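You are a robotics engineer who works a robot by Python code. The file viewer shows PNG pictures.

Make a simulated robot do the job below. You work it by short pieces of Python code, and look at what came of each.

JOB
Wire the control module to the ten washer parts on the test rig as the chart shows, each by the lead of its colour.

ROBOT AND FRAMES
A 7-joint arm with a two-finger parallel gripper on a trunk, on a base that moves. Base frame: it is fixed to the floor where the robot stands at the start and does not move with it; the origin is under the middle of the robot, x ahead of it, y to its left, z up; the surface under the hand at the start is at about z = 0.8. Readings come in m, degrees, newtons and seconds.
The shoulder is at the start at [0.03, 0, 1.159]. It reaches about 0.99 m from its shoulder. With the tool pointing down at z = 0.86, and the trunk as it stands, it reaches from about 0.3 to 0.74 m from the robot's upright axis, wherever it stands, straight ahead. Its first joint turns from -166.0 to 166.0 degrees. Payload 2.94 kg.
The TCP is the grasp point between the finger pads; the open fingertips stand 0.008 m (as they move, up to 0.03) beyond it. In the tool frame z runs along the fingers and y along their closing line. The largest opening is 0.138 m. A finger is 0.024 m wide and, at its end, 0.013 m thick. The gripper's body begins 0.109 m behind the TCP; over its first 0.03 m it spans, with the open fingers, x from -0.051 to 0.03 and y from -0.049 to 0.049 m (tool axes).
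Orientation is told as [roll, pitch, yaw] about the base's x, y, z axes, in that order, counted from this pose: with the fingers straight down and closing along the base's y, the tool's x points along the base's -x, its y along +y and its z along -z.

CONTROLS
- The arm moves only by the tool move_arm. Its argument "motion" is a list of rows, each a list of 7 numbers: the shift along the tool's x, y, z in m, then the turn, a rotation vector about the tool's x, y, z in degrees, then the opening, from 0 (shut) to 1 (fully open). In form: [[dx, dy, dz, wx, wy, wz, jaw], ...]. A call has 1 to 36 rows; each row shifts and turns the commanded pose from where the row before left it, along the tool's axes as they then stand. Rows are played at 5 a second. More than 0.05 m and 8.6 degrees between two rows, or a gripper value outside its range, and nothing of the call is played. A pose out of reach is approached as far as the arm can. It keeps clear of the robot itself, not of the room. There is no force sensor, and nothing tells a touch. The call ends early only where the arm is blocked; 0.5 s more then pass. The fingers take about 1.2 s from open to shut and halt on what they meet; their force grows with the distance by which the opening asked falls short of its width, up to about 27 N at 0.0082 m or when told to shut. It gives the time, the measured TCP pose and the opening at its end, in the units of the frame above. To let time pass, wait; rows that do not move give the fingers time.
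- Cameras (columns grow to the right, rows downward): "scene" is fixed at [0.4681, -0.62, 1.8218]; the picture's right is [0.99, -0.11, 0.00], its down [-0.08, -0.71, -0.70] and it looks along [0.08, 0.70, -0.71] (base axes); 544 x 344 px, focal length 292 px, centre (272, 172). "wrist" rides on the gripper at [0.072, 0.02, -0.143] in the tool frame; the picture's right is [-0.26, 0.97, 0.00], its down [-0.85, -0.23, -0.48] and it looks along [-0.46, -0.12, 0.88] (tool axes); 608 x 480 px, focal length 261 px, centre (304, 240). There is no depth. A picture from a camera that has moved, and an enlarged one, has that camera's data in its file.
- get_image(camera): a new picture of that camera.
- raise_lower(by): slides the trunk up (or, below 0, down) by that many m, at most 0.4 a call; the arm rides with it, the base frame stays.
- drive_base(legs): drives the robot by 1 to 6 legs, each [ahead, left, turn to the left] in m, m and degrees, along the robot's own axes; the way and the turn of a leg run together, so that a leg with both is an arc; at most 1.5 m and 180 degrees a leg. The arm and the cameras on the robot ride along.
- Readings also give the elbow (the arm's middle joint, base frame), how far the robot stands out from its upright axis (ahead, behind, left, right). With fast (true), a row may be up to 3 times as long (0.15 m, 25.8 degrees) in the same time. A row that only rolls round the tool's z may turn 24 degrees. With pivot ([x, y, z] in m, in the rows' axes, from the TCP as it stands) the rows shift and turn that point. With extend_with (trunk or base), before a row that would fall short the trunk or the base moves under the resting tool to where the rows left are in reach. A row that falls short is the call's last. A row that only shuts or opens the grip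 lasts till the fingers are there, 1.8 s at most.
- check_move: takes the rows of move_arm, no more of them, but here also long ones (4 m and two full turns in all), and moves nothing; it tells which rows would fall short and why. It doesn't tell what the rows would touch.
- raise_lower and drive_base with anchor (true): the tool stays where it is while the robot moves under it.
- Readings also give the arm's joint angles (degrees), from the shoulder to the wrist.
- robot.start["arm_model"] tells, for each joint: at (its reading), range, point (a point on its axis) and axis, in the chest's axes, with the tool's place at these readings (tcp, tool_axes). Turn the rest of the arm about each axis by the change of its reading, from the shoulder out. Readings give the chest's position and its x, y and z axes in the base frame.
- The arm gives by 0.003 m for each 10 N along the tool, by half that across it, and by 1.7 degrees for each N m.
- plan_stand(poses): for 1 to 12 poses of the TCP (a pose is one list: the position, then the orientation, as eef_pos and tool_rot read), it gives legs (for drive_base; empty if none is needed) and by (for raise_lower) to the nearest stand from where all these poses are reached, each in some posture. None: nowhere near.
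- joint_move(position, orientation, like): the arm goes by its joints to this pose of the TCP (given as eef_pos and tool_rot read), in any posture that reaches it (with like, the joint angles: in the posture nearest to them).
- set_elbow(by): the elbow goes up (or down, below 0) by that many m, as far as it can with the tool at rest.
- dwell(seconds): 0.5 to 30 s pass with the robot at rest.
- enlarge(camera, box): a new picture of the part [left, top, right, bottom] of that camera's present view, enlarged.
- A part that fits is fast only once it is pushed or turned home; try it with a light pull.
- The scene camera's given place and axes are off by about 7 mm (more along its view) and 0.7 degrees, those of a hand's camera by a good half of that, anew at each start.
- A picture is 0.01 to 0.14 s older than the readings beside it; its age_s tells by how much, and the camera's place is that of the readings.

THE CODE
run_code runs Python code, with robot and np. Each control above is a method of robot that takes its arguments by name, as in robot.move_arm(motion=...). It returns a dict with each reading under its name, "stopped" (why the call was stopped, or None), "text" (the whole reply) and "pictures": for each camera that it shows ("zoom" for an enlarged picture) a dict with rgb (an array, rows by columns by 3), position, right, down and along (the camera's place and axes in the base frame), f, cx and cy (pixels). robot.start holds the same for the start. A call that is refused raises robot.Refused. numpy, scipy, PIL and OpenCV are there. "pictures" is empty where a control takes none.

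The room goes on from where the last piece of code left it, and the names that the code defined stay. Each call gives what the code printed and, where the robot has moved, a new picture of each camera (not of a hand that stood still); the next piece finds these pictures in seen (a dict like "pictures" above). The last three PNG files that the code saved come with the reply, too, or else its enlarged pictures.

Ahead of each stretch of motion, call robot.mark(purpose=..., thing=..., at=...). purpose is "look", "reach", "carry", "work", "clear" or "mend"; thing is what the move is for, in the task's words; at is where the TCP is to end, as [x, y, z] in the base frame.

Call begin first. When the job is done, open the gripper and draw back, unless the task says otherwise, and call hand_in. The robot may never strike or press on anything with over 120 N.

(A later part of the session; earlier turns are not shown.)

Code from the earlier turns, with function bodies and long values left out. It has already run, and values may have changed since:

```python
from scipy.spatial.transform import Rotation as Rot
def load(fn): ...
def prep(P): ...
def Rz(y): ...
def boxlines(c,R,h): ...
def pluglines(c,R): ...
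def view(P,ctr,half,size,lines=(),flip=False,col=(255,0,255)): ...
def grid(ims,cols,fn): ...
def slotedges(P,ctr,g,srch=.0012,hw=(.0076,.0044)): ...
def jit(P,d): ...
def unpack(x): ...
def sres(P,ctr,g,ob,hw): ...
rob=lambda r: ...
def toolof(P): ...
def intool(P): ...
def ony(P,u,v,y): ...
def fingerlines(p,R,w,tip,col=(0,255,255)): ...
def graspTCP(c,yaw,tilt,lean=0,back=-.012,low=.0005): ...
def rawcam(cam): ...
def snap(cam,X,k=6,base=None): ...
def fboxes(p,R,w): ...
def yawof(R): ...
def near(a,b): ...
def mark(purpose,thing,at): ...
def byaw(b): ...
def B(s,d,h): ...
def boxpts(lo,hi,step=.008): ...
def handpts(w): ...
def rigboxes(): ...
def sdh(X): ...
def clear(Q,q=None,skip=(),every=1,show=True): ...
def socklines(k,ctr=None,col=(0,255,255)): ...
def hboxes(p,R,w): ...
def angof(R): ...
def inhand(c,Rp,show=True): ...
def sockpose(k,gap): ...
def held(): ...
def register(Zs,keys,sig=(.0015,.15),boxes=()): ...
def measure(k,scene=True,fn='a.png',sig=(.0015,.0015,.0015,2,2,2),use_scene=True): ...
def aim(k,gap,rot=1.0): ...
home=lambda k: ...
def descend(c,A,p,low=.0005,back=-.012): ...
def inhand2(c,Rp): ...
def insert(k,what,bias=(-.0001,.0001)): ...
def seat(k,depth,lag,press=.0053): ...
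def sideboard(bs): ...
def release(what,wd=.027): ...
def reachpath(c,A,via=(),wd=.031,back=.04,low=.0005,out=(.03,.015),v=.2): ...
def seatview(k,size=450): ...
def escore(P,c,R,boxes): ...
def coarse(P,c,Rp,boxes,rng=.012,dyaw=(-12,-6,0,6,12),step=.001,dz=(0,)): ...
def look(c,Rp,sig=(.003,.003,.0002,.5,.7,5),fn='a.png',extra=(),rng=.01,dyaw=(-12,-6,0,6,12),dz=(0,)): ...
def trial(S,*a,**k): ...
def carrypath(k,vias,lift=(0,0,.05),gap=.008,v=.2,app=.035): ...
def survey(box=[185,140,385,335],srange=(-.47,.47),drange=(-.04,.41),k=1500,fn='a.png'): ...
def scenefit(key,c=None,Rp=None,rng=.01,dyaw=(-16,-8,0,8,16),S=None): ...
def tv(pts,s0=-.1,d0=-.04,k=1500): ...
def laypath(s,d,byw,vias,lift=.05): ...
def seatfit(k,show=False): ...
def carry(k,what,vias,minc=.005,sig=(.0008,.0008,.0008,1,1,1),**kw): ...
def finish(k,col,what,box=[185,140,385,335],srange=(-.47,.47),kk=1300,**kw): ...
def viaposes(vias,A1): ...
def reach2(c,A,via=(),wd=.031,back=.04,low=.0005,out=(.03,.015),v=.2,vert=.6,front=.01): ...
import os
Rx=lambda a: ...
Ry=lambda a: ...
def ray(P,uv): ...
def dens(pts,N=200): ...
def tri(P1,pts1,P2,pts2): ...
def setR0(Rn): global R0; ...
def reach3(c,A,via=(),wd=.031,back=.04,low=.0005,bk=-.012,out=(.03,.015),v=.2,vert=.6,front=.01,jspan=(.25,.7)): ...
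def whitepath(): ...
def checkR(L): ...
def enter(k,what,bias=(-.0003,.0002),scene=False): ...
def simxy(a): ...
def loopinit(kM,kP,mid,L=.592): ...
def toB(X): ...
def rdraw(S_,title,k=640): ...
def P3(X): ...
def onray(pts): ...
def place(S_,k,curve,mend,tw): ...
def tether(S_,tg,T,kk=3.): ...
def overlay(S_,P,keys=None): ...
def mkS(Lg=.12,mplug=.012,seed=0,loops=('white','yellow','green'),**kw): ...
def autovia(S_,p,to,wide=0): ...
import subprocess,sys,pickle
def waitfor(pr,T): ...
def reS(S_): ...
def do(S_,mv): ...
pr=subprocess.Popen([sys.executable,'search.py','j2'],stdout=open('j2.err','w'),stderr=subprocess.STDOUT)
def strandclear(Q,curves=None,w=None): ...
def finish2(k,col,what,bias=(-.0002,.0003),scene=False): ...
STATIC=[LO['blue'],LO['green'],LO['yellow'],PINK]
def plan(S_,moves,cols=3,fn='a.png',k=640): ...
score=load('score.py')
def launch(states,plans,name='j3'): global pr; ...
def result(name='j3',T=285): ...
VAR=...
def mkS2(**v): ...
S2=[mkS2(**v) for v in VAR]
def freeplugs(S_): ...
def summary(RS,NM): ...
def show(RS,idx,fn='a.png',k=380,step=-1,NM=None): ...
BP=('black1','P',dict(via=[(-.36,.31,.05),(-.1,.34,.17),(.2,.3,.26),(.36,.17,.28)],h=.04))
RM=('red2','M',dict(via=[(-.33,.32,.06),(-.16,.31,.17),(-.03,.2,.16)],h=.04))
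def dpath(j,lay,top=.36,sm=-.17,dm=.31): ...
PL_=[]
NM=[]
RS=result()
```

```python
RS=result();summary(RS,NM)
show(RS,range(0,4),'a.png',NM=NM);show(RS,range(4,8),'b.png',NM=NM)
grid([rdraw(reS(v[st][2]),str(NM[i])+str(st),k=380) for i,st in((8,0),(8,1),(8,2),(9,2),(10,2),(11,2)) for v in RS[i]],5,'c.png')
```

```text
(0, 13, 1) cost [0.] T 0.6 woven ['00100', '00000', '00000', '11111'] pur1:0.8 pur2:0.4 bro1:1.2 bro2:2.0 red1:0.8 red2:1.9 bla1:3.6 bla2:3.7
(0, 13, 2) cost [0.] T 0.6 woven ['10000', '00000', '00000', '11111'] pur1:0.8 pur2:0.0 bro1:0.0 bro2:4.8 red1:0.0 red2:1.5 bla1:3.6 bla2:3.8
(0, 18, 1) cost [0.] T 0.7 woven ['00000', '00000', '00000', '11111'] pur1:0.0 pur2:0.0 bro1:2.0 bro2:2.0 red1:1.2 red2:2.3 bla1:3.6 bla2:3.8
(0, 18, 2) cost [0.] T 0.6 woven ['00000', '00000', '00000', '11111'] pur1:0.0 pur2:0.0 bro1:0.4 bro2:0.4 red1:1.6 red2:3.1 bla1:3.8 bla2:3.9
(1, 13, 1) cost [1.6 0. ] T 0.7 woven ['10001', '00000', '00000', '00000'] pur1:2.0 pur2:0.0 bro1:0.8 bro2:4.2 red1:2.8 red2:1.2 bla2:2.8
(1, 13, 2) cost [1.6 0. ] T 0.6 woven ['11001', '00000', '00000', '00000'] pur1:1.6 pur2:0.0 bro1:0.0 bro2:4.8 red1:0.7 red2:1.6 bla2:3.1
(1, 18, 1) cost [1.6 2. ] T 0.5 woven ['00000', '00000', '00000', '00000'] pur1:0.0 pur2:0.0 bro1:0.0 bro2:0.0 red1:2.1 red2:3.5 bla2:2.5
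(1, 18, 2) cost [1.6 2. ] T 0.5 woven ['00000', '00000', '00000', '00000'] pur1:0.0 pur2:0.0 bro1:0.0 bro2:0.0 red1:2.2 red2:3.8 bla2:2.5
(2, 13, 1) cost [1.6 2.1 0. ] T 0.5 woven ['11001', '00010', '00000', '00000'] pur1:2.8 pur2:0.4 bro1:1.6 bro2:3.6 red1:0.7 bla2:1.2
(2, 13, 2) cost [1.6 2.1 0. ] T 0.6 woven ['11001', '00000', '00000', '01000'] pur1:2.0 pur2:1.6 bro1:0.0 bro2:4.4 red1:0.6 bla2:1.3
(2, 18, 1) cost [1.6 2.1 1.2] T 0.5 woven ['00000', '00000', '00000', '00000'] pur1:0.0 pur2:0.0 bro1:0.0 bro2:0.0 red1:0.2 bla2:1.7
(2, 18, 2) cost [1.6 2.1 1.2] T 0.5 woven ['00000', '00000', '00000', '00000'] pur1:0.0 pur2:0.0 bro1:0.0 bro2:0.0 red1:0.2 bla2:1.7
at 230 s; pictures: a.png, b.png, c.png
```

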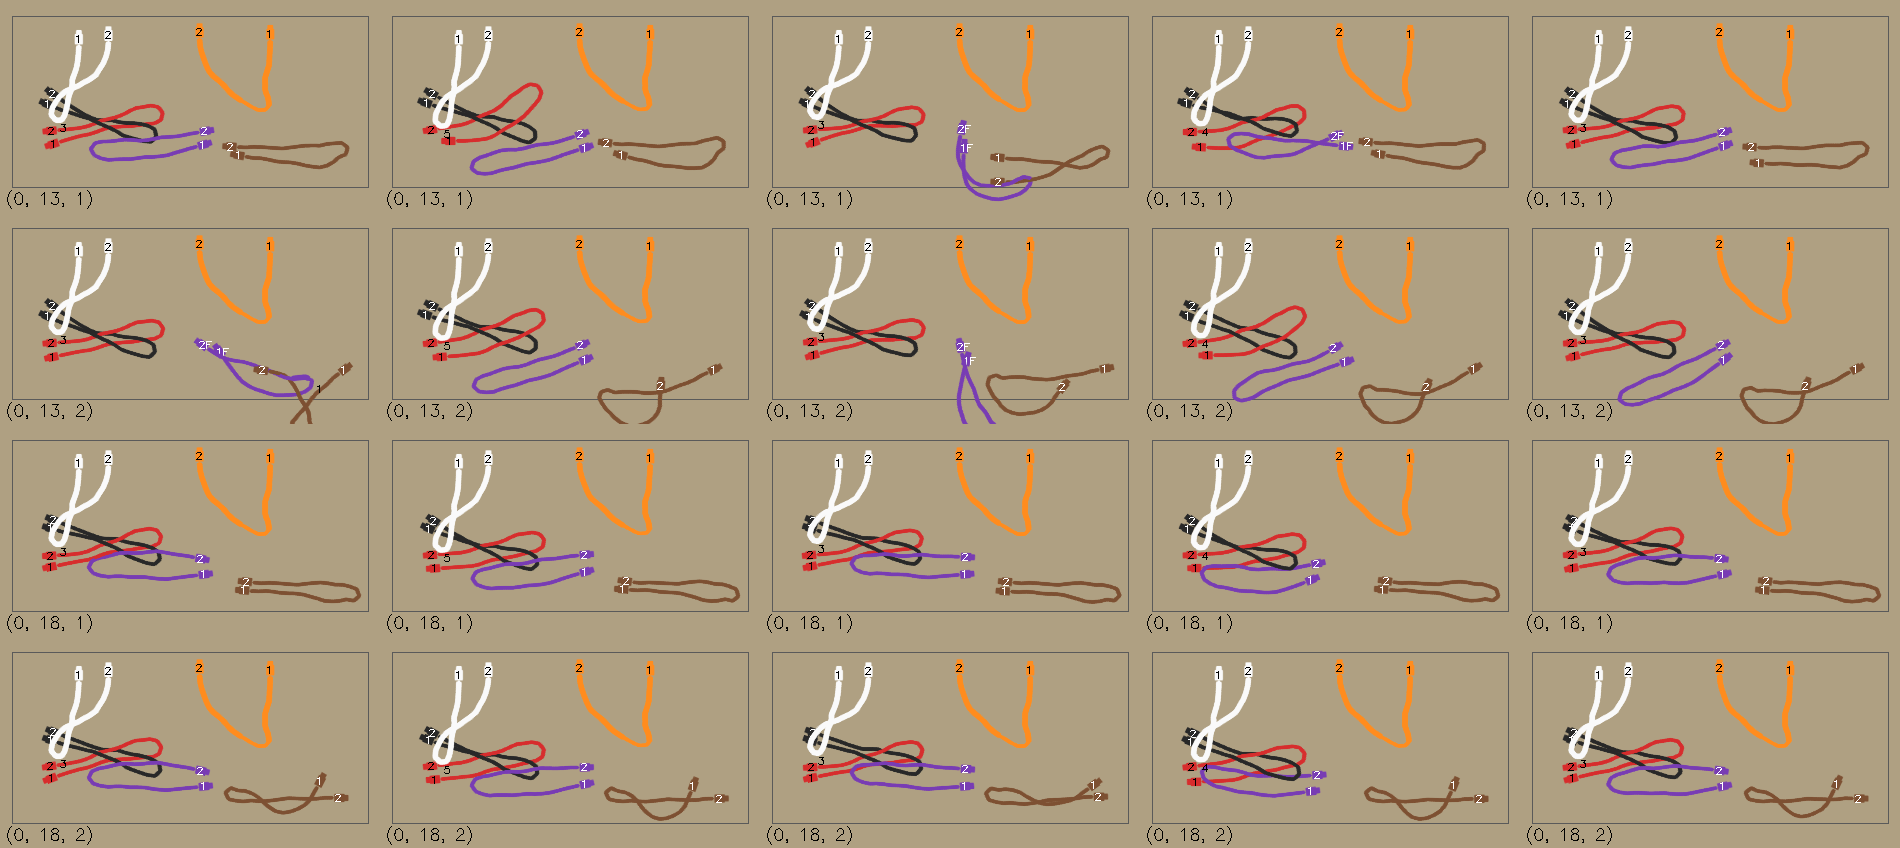

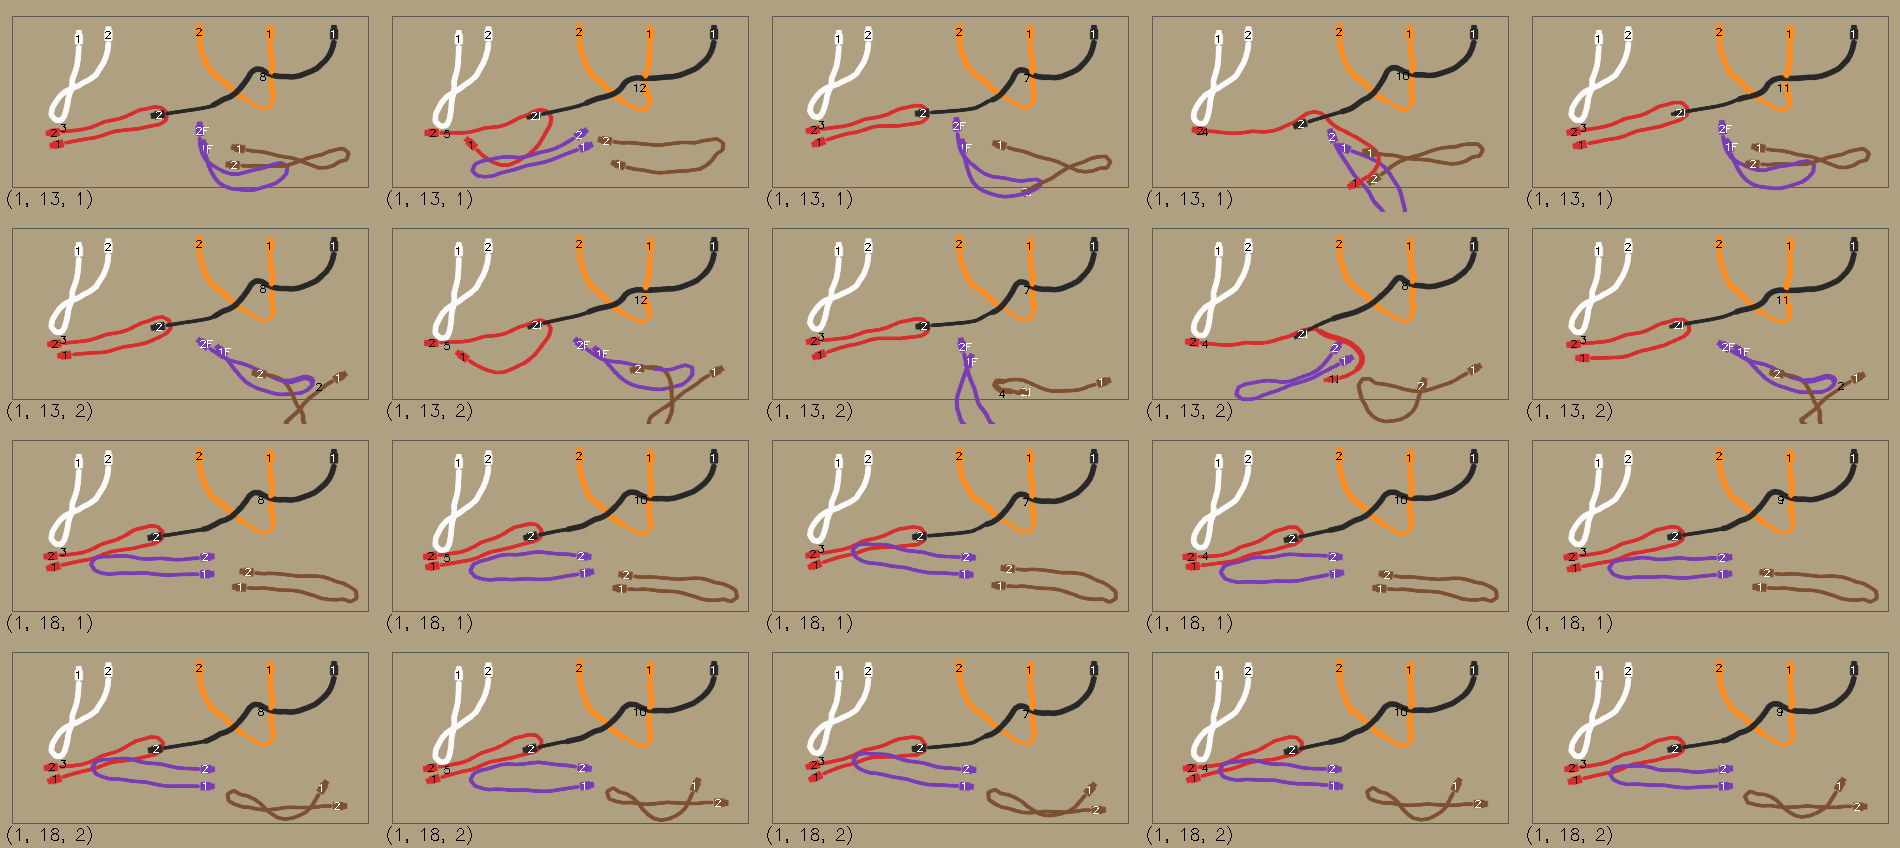

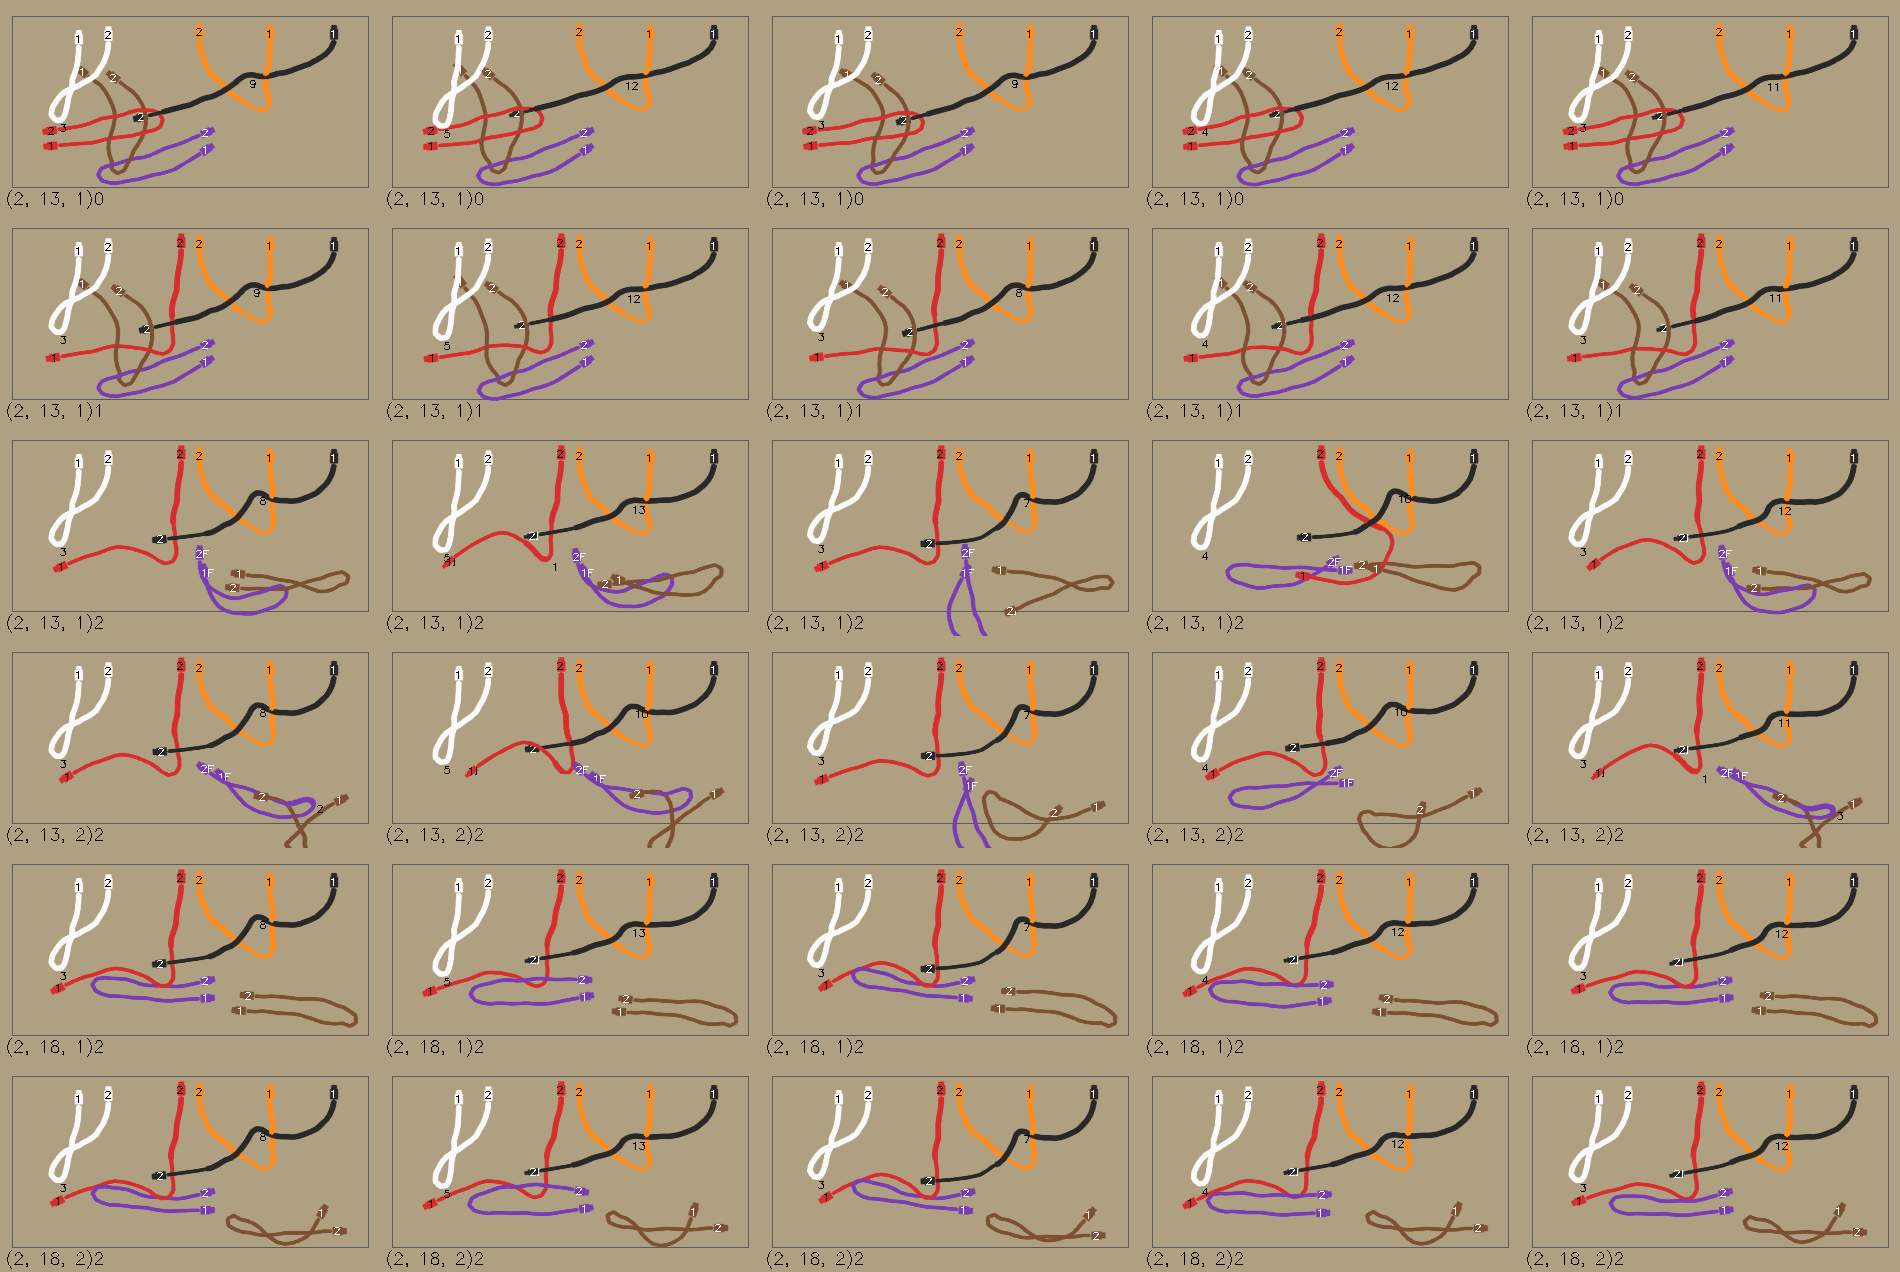

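```python
src=open('batch.py').read().replace("if mv[0]=='drag': c=","""if mv[0]=='drag' and mv[2] is None:
            j=min(range(15,20),key=lambda j:score.strandcost(S,mv[1],j,static)+.05*abs(j-16.6));o=S.keys.index(mv[1])*S.n;m=S.x[o+j]
            a=S.x[o+17]-(S.x[o+7]+S.x[o+27])/2;tu=-np.degrees(np.arctan2(a[1],a[0]))-5
            mv=('drag',mv[1],j,[(m[0]-.01,-m[1]-.01,.12,0),(m[0]+.03,.31,.36,tu*.3),(.05,.32,.36,tu),(.17,.33,.28,tu),(.38,.35,.08,tu),(.43,.35,.003,tu)])
        if mv[0]=='drag': c=""")
open('batch.py','w').write(src)
def bp(ov,hm=.26): return ('black1','P',dict(via=[(-.36,.31,.05),(-.1,.34,.65*hm),(.2,.3,hm),(ov,.2 if ov>.38 else .17,max(.28,hm))],h=.04))
DG=('drag','brown',None);BM=('black2','M')
PL_=[];NM=[]
for ov,hm in ((.36,.26),(.46,.26),(.54,.26),(.42,.45)):
    for nm,rest in (('DBR',[DG,BM,RM]),('RDB',[RM,DG,BM]),('BRD',[BM,RM,DG])):
        PL_.append([bp(ov,hm)]+rest);NM.append((ov,hm,nm))
launch(S2,PL_);RS=result()
```

```text
running
at 230 s; pictures: none, as the robot has not moved
```

```python
RS=result();summary(RS,NM)
show(RS,range(0,12,3),'a.png',NM=NM,step=0);show(RS,range(0,6),'b.png',NM=NM);show(RS,range(6,12),'c.png',NM=NM)
```

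```text
(0.36, 0.26, 'DBR') cost [1.6 0.4 2.4 5.2] T 0.5 woven ['00000', '00000', '00000', '00000'] pur1:0.3 pur2:2.3 bro1:0.8 bro2:0.8 red1:1.1
(0.36, 0.26, 'RDB') cost [1.6 2.1 0.4 3. ] T 0.5 woven ['00000', '00000', '00000', '00000'] pur1:0.0 pur2:0.4 bro1:0.8 bro2:0.8 red1:0.4
(0.36, 0.26, 'BRD') cost [1.6 6.4 5.7 2. ] T 1.1 woven ['00000', '01010', '01010', '00000'] pur1:1.3 pur2:3.3 bro1:0.4 bro2:4.6 red1:2.6
(0.46, 0.26, 'DBR') cost [1.6 0.  3.2 1.4] T 0.6 woven ['01000', '00000', '00000', '00000'] pur1:1.5 pur2:1.9 bro1:0.4 bro2:0.8 red1:0.0
(0.46, 0.26, 'RDB') cost [1.6 1.4 0.  4.4] T 0.6 woven ['00000', '00000', '00000', '00000'] pur1:0.8 pur2:2.0 bro1:0.8 bro2:0.8 red1:0.1
(0.46, 0.26, 'BRD') cost [1.6 4.8 3.  0.8] T 0.6 woven ['00100', '00000', '00000', '10100'] pur1:0.7 pur2:0.7 bro1:0.8 bro2:0.4 red1:2.3
(0.54, 0.26, 'DBR') cost [1.6 0.  2.2 2.6] T 0.8 woven ['00000', '00000', '00000', '00000'] pur1:1.1 pur2:1.9 bro1:0.4 bro2:0.4 red1:1.3
(0.54, 0.26, 'RDB') cost [1.6 1.2 0.  1.8] T 0.8 woven ['00000', '00000', '00000', '00000'] pur1:0.7 pur2:1.5 bro1:0.4 bro2:0.4 red1:1.3
(0.54, 0.26, 'BRD') cost [1.6 5.6 1.4 0. ] T 0.8 woven ['00000', '00000', '00000', '00100'] pur1:0.7 pur2:0.8 bro1:0.8 bro2:0.8 red1:1.2
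(0.42, 0.45, 'DBR') cost [1.6 0.  0.6 2.9] T 0.5 woven ['00000', '00000', '00000', '00000'] pur1:0.0 pur2:0.0 bro1:0.0 bro2:0.0 red1:0.1
(0.42, 0.45, 'RDB') cost [1.6 2.1 0.  0.6] T 0.5 woven ['00000', '00000', '00000', '00000'] pur1:0.0 pur2:0.0 bro1:0.0 bro2:0.0 red1:0.2
(0.42, 0.45, 'BRD') cost [1.6 0.6 2.1 0. ] T 0.5 woven ['00000', '00000', '00000', '00000'] pur1:0.0 pur2:0.0 bro1:0.0 bro2:0.0 red1:0.2
at 230 s; pictures: a.png, b.png, c.png
```

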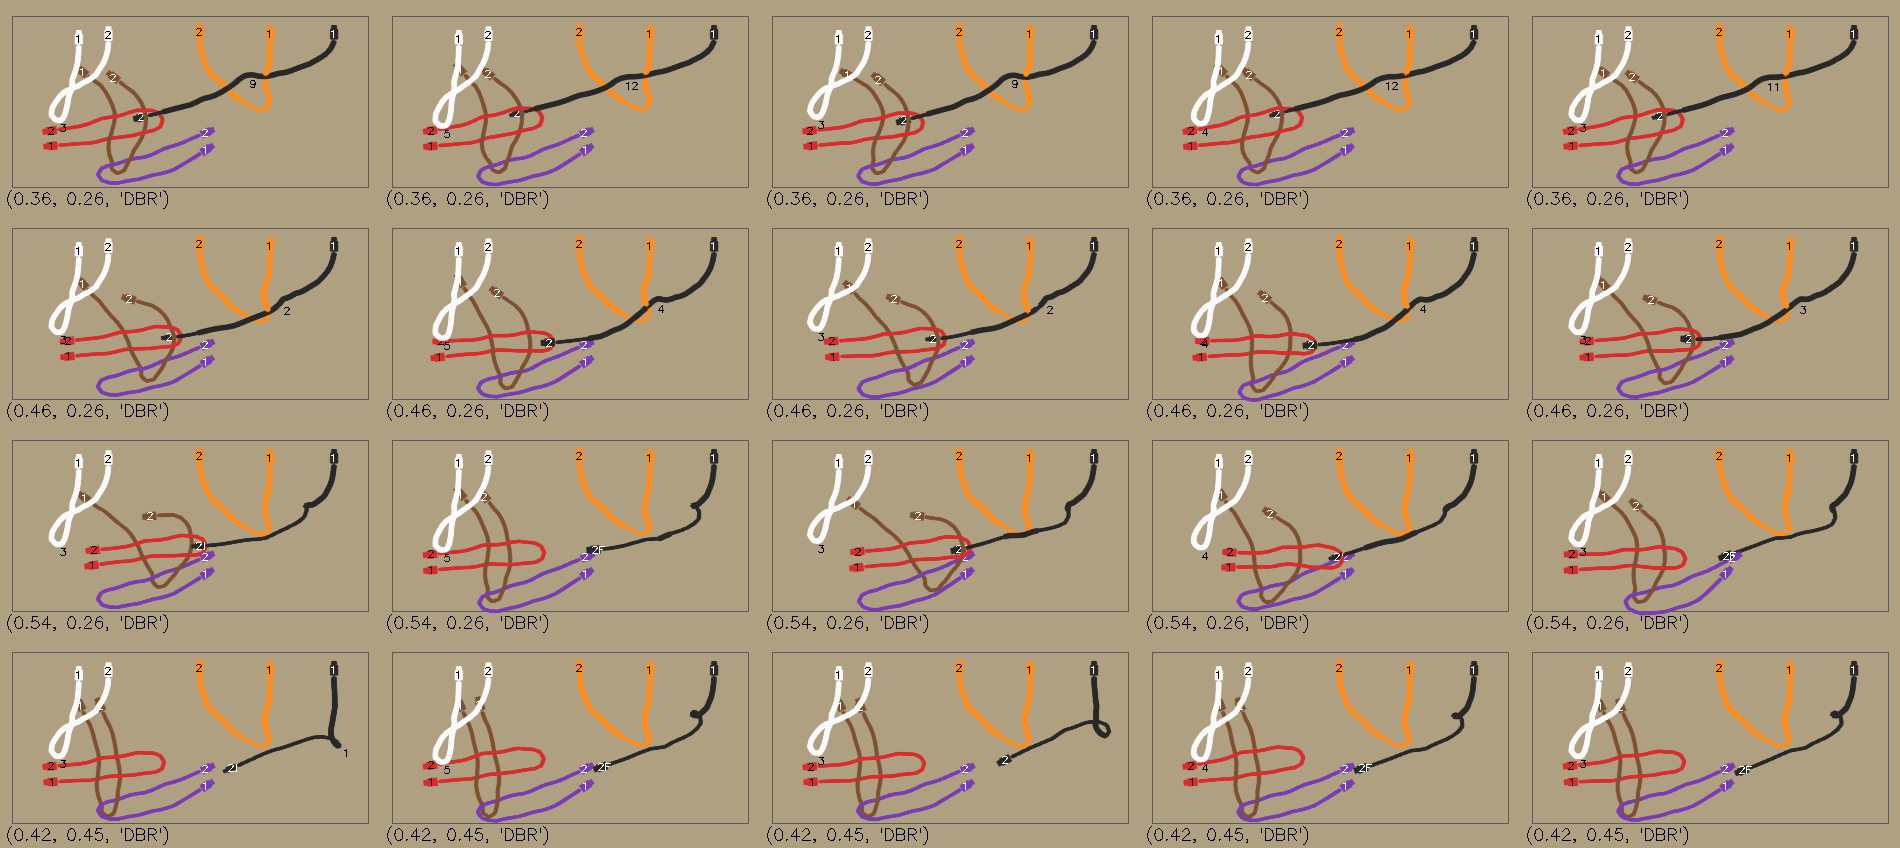

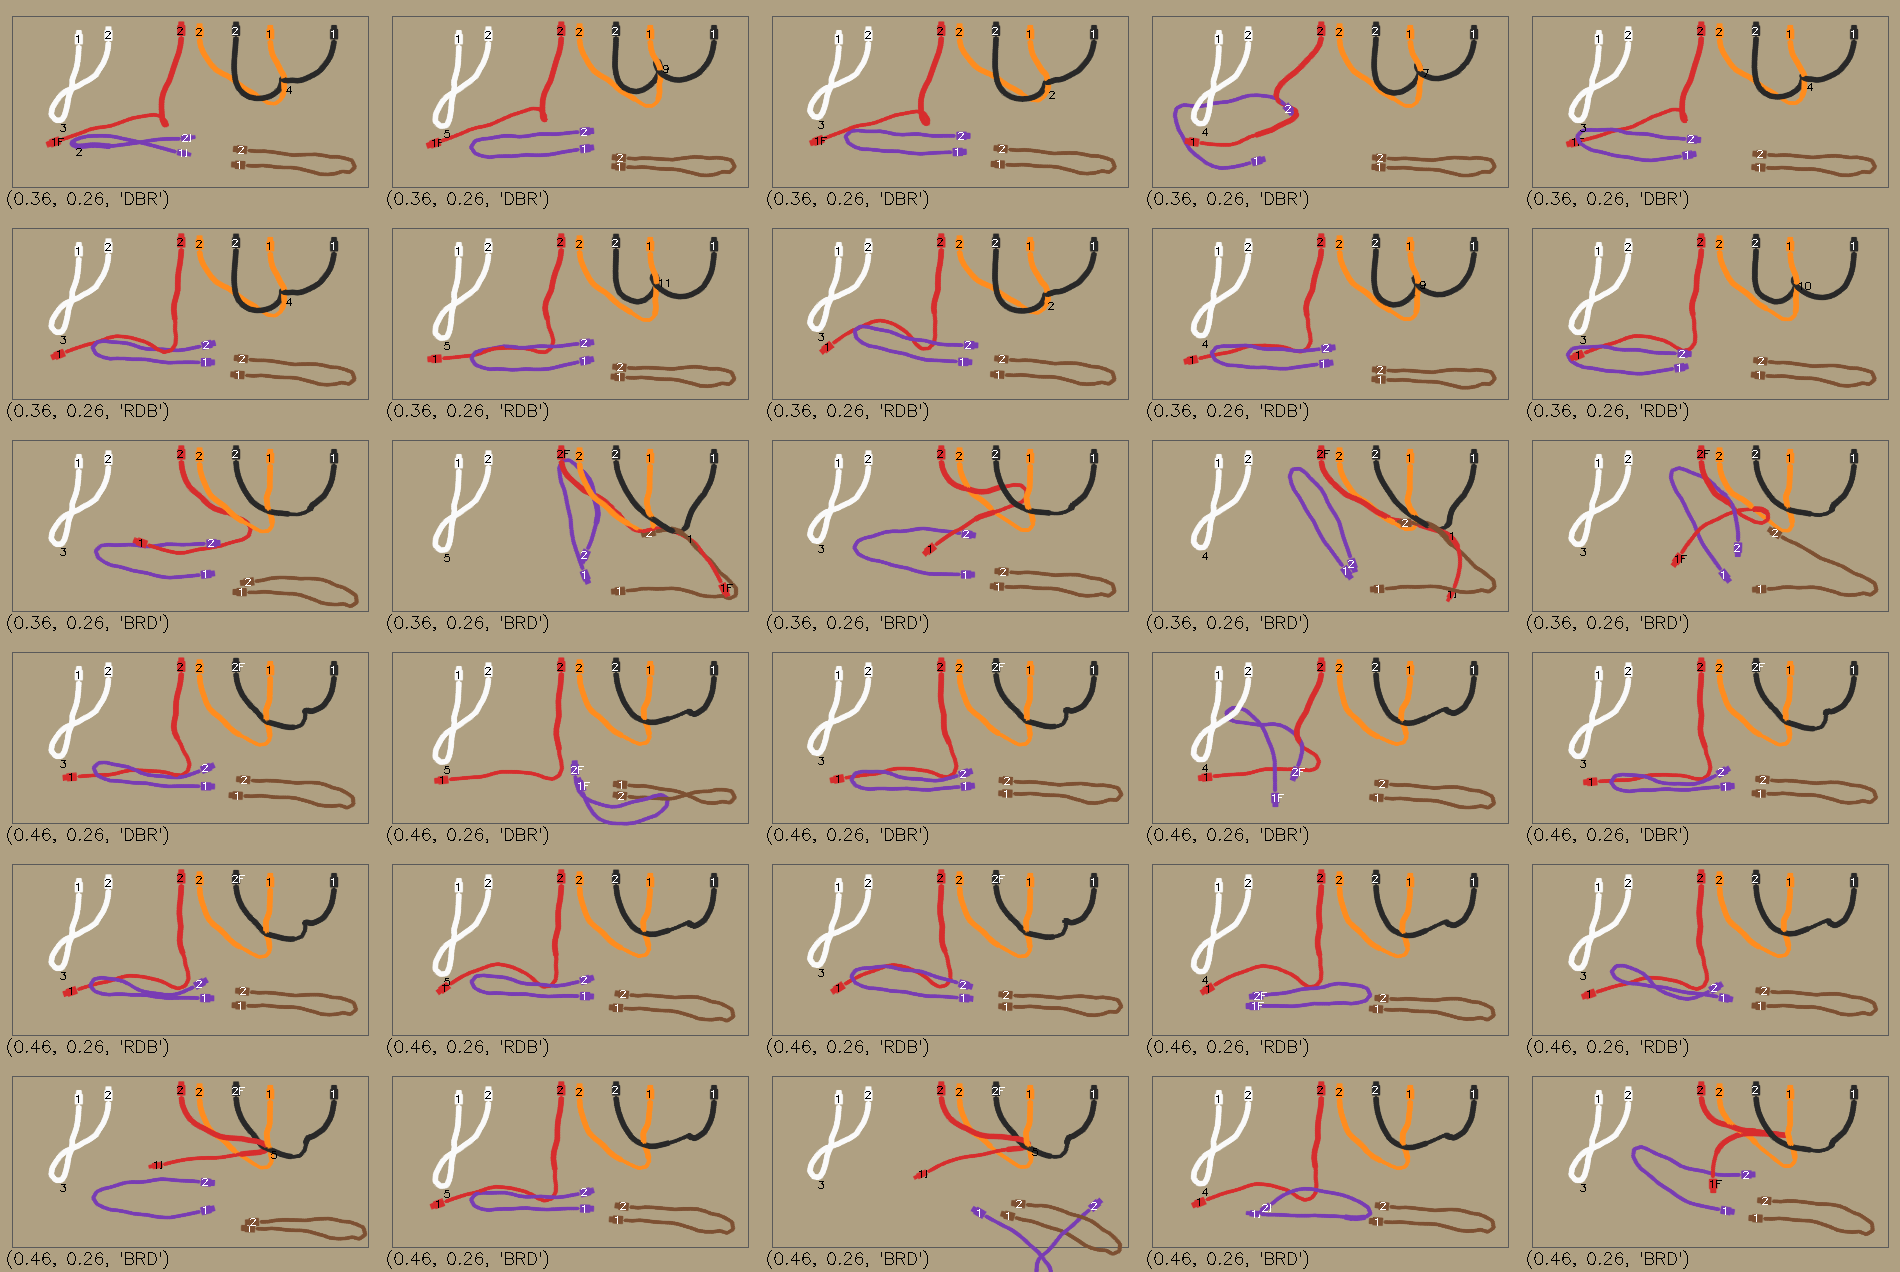

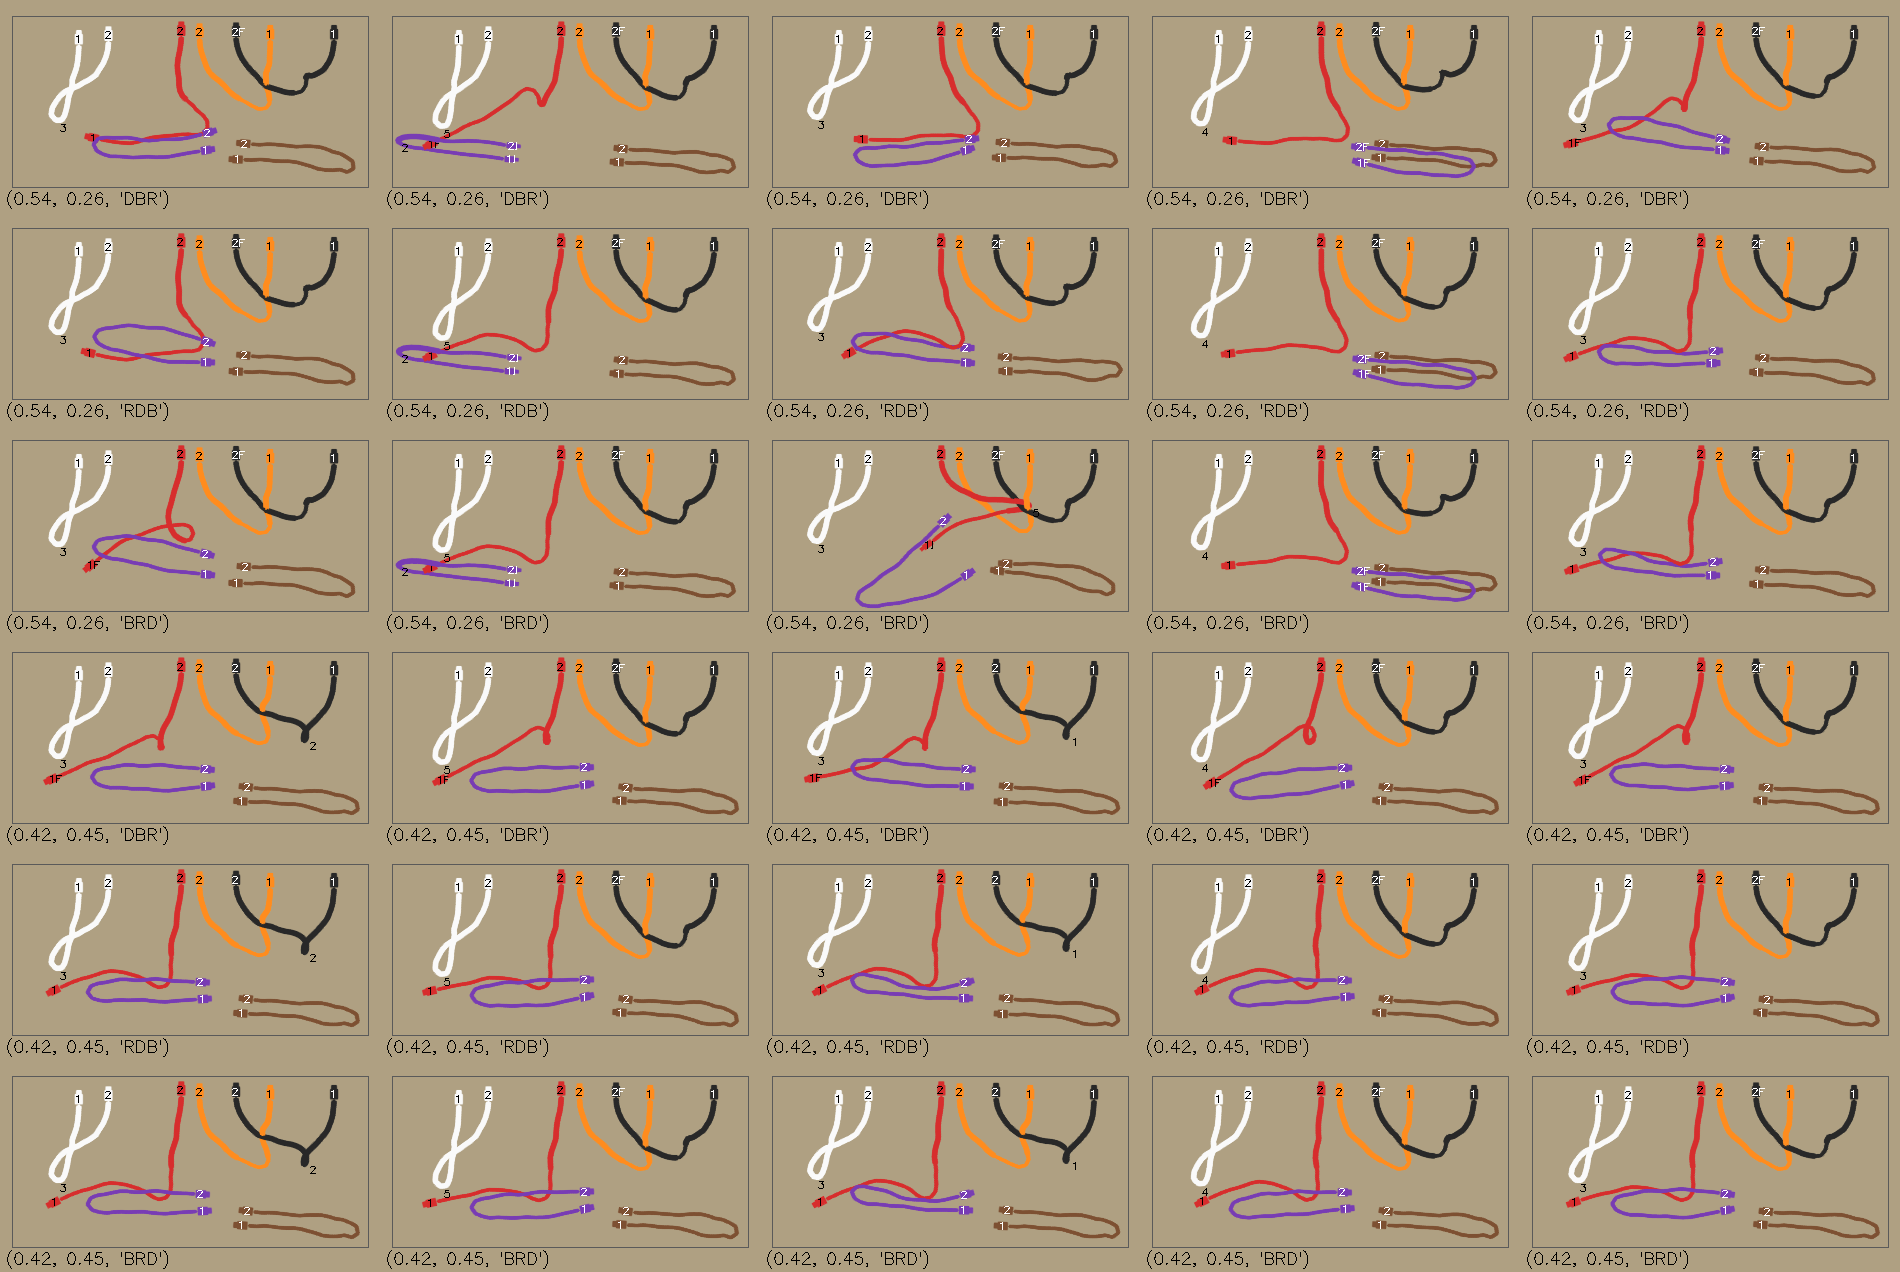

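```python
ARCS={'a':[(-.36,.31,.05),(-.12,.34,.3),(.14,.32,.53),(.36,.24,.45),(.378,.13,.28)],
'b':[(-.36,.31,.05),(-.1,.34,.3),(.2,.3,.47),(.42,.2,.45),(.385,.12,.28)],
'c':[(-.36,.31,.05),(-.12,.34,.3),(.14,.26,.53),(.38,.15,.47),(.378,.11,.28)],
'd':[(-.36,.31,.05),(-.12,.34,.3),(.2,.32,.5),(.48,.28,.42),(.39,.13,.27)],
'e':[(-.36,.31,.05),(-.15,.34,.35),(.05,.3,.6),(.33,.2,.5),(.378,.12,.28)],
'f':[(-.36,.31,.05),(-.1,.34,.26),(.2,.27,.42),(.42,.16,.39),(.385,.1,.27)]}
PL_=[[('black1','P',dict(via=v,h=.04))] for v in ARCS.values()];NM=list(ARCS)
launch(S2,PL_);RS=result();summary(RS,NM);show(RS,range(6),'a.png',NM=NM)
for nm,r in zip(NM,RS): print(nm,[tuple(np.r_[reS(v[-1][2]).pose('black2')[0][:2]*[100,-100],Rot.from_matrix(reS(v[-1][2]).pose('black2')[1]).as_euler('ZYX',degrees=True)[[0,2]]].round().astype(int).tolist()) for v in r])
```

```text
a cost [1.6] T 0.5 woven ['11111', '11111', '00000', '00000'] pur1:0.4 pur2:2.0 bro1:2.2 bro2:3.2 red1:0.0 red2:1.5 bla2:6.9
b cost [1.6] T 0.5 woven ['11111', '11111', '00000', '00000'] pur1:0.0 pur2:0.0 bro1:2.4 bro2:3.9 red1:0.0 red2:1.5 bla2:0.6
c cost [1.6] T 0.5 woven ['11111', '11111', '00000', '00000'] pur1:0.0 pur2:0.0 bro1:2.3 bro2:3.2 red1:0.0 red2:1.5 bla2:1.1
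d cost [1.6] T 0.5 woven ['11111', '11111', '00000', '00000'] pur1:0.0 pur2:0.0 bro1:2.4 bro2:3.7 red1:0.0 red2:1.5 bla2:1.2
e cost [1.6] T 0.5 woven ['11111', '11111', '00000', '00000'] pur1:0.8 pur2:0.4 bro1:2.4 bro2:3.0 red1:0.0 red2:1.5 bla2:1.0
f cost [1.6] T 0.4 woven ['11111', '11111', '00000', '00000'] pur1:0.0 pur2:2.0 bro1:2.4 bro2:4.4 red1:0.0 red2:1.5 bla2:2.3
a [(2, 26, -158, 90), (2, 28, -158, 135), (5, 28, -153, 89), (2, 28, -159, 137), (2, 28, -157, 81)]
b [(11, 27, -156, 88), (8, 26, -164, 180), (14, 27, -154, 87), (8, 27, -165, 180), (9, 27, -159, 180)]
c [(9, 24, -164, 180), (6, 25, -171, 179), (12, 24, -159, 2), (6, 25, -177, 94), (7, 25, -172, 180)]
d [(15, 31, -147, 88), (12, 30, -148, 176), (19, 31, -141, 87), (13, 30, -149, 88), (15, 31, -146, 88)]
e [(9, 33, -147, 179), (8, 33, -163, 4), (11, 34, -145, 179), (8, 34, -156, 92), (3, 31, -150, 92)]
f [(3, 26, -166, 93), (4, 25, -175, 4), (4, 26, -161, 179), (4, 25, -165, 179), (4, 26, -174, 4)]
at 230 s; pictures: a.png
```

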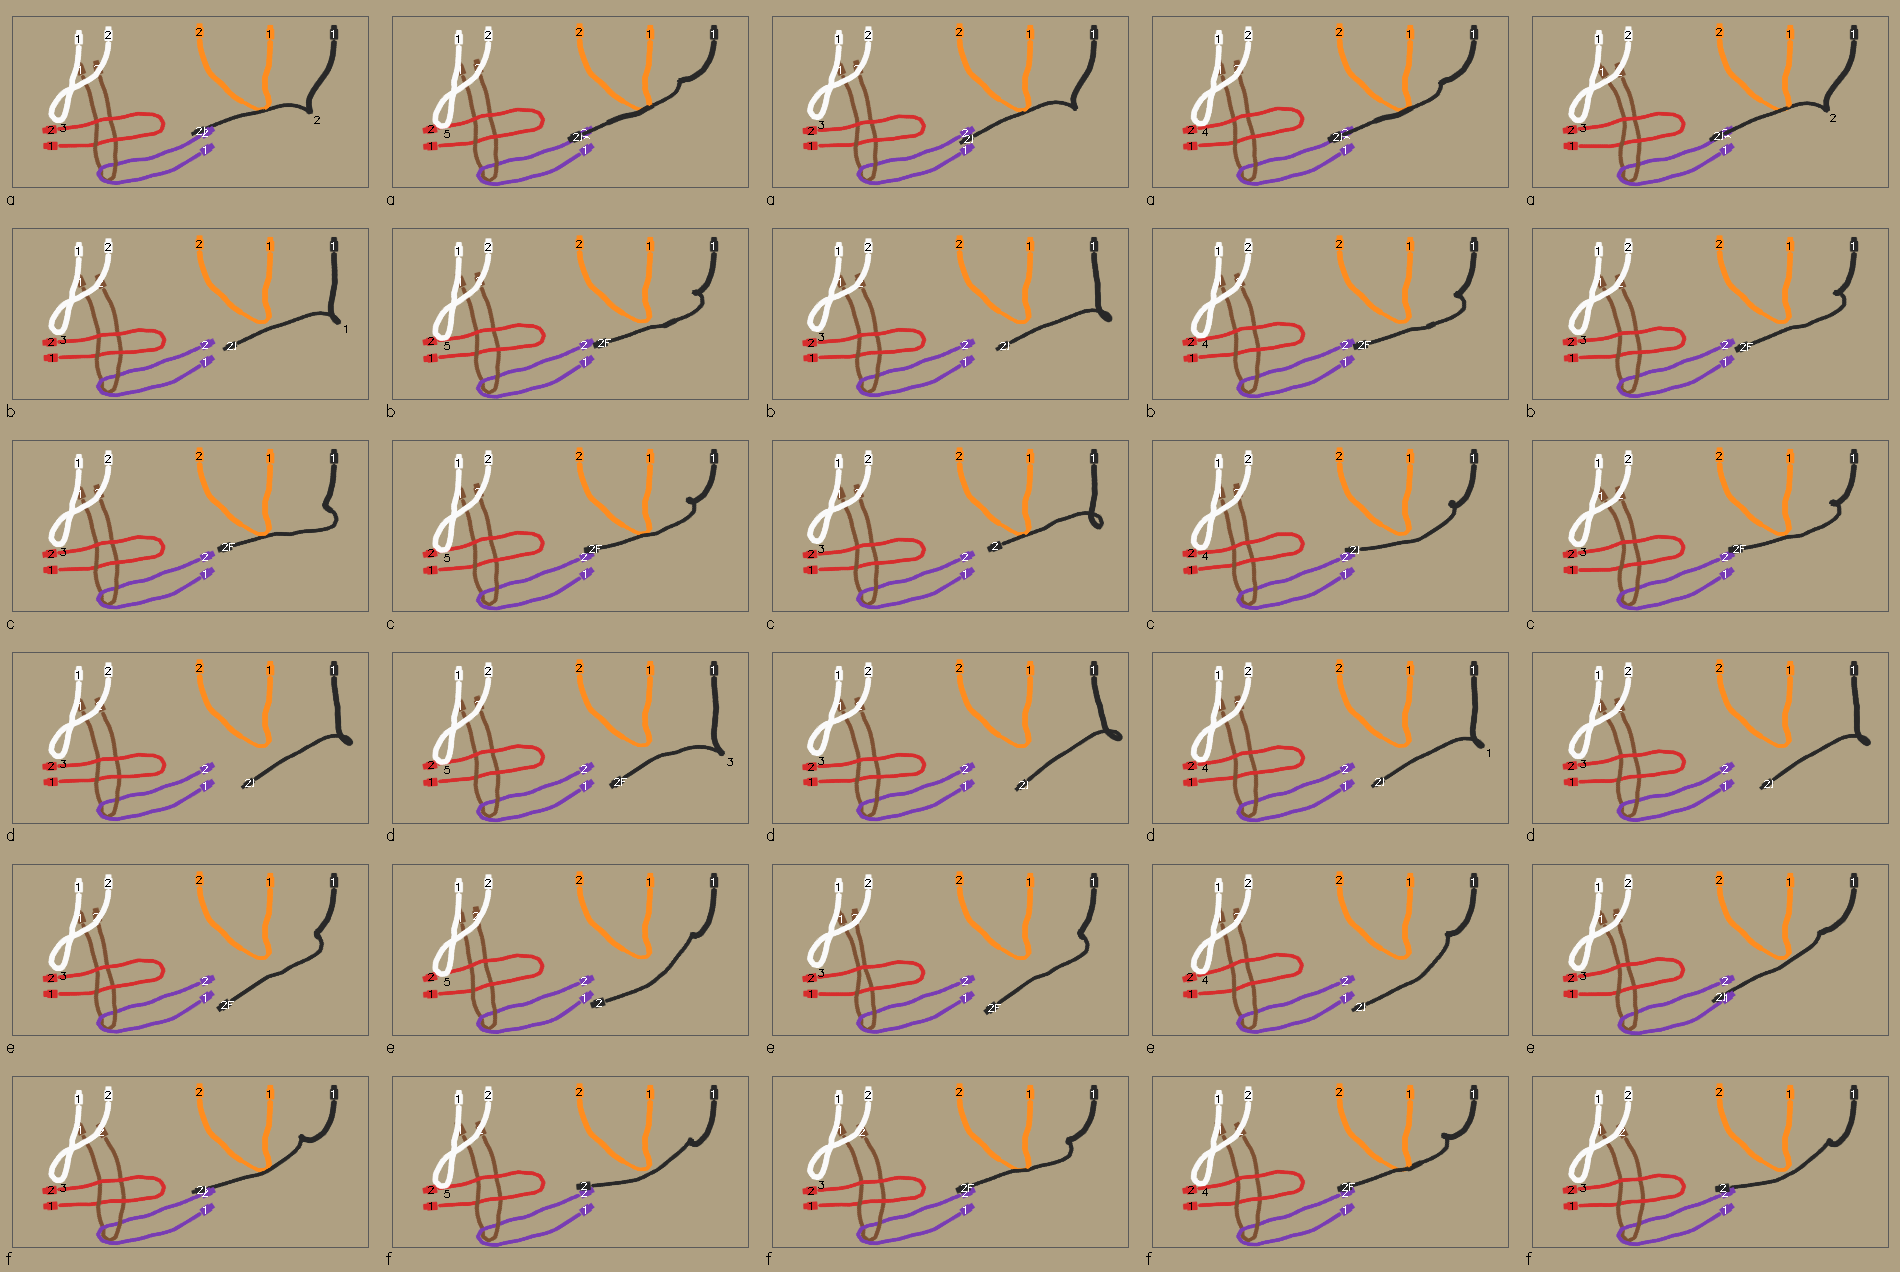

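```python
open('rods.py','a').write('''
    def go(s,p,to,W,speed=.22):
        "W: (s,d,h,yaw,nose-up pitch,roll); to: M, P or None (let go at the end)"
        k=p[:-1];x,R=s.pose(p);I=s.idx(p);E=s.edg(p);s.w[I]=0;s.free[E]=0
        y0,p0,r0=Rot.from_matrix(R).as_euler('ZYX',degrees=True);rb=np.round(r0/180)*180;y0=W[0][3]+(y0-W[0][3]+180)%360-180
        W=[np.r_[x,y0,p0,r0]]+[np.array([a,-b,c,y,-pi,rb+r]) for a,b,c,y,pi,r in W]
        if to:
            e=np.array([(MS[k]-5.5)*.048,-.012,.1045]) if to=='M' else np.array([(PS[k]-5.5)*.084,-.022,.2245]);y1=90+360*np.round((W[-1][3]-90)/360)
            W+=[np.r_[e+[0,-.045,0],y1,0,rb],np.r_[e,y1,0,rb]]
        W=np.array(W);L=np.r_[0,np.cumsum(np.maximum(np.linalg.norm(np.diff(W[:,:3],axis=0),axis=1),np.linalg.norm(np.diff(W[:,3:],axis=0),axis=1)*speed/45))]
        n=int(L[-1]/speed/s.dt);u=np.linspace(0,1,n+1);l=L[-1]*(u-np.sin(2*np.pi*u)/(2*np.pi)*.3);P=np.stack([np.interp(l,L,W[:,j]) for j in range(6)],1)
        from scipy.ndimage import uniform_filter1d
        m=int(.25/s.dt);P=uniform_filter1d(np.vstack([P[[0]*m],P,P[[-1]*m]]),m,axis=0,mode='nearest')
        RR=Rot.from_euler('ZYX',P[:,3:],degrees=True).as_matrix();o=np.array([.015,-.002,-.019])[:,None];mx=0
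        for i in range(len(P)):
            s.drive=(I,P[i,:3]+o*RR[i,:,0],E,RR[i,:,2]);s.step()
            if i%50==0: mx=max(mx,np.r_[s.tens,0].reshape(-1,s.n)[:,4:-5].max())
        s.drive=None
        if not to: s.w[I]=1/s.m[I];s.free[E]=1
        s.run(.6);return mx
''')
rods=load('rods.py')
src=open('batch.py').read().replace("T=S.move(*mv[:2],**(mv[2] if len(mv)>2 else score.autovia(S,*mv[:2])))","T=S.go(*mv) if len(mv)>2 and isinstance(mv[2],list) else S.move(*mv[:2],**(mv[2] if len(mv)>2 else score.autovia(S,*mv[:2])))");open('batch.py','w').write(src)
def barc(ytop,pit,smax=.43): return [(-.383,.2,.03,153,0,0),(-.36,.31,.05,150,0,0),(-.1,.34,.3,(150+ytop)/2,pit/2,0),(.2,.3,.48,ytop,pit,0),(smax,.19,.45,ytop,pit,0),(.385,.12,.28,90,0,0)]
PL_=[];NM=[]
for pit in (15,40):
    for ytop in (30,60,90,120,150): PL_.append([('black1','P',barc(ytop,pit))]);NM.append((ytop,pit))
launch(S2,PL_);RS=result()
def pinfo(d,p): x,R=reS(d).pose(p);return tuple(np.r_[x[:2]*[100,-100],Rot.from_matrix(R).as_euler('ZYX',degrees=True)[[0,2]]].round().astype(int).tolist())
for nm,r in zip(NM,RS): print(nm,[pinfo(v[-1][2],'black2') for v in r],'T %.2f'%max(v[-1][1] for v in r))
```

```text
(30, 15) [(6, 25, -170, 180), (4, 25, -178, 93), (7, 25, -175, 180), (4, 24, -178, 94), (6, 25, -174, 94)] T 0.51
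(60, 15) [(4, 25, -164, 179), (5, 25, -171, 94), (8, 25, -167, -180), (5, 25, -165, 180), (5, 25, -174, 94)] T 0.50
(90, 15) [(8, 25, -166, 180), (4, 25, -170, 93), (12, 24, -161, 87), (3, 26, -173, 94), (4, 25, -173, 94)] T 0.51
(120, 15) [(13, 25, -161, 87), (10, 25, -159, 176), (16, 24, -158, 86), (10, 26, -161, 88), (11, 26, -158, 176)] T 0.48
(150, 15) [(17, 23, -161, 87), (14, 24, -161, 88), (20, 23, -147, 0), (14, 24, -162, 88), (16, 24, -158, 87)] T 0.48
(30, 40) [(6, 25, -171, 180), (4, 24, -177, 93), (8, 25, -171, 180), (4, 24, -177, 94), (6, 25, -172, 180)] T 0.51
(60, 40) [(4, 25, -173, 94), (4, 25, -176, 4), (8, 25, -167, -180), (5, 25, -175, 94), (6, 25, -164, 180)] T 0.50
(90, 40) [(6, 25, -168, 180), (5, 25, -171, 94), (11, 24, -162, 87), (5, 25, -173, 94), (3, 26, -164, 94)] T 0.52
(120, 40) [(10, 24, -164, 88), (8, 25, -162, 176), (15, 24, -160, 86), (8, 25, -163, 88), (9, 24, -164, 176)] T 0.49
(150, 40) [(14, 23, -163, 87), (10, 24, -161, 176), (18, 23, -158, 86), (11, 24, -163, 88), (14, 24, -160, 88)] T 0.49
at 230 s; pictures: none, as the robot has not moved
```

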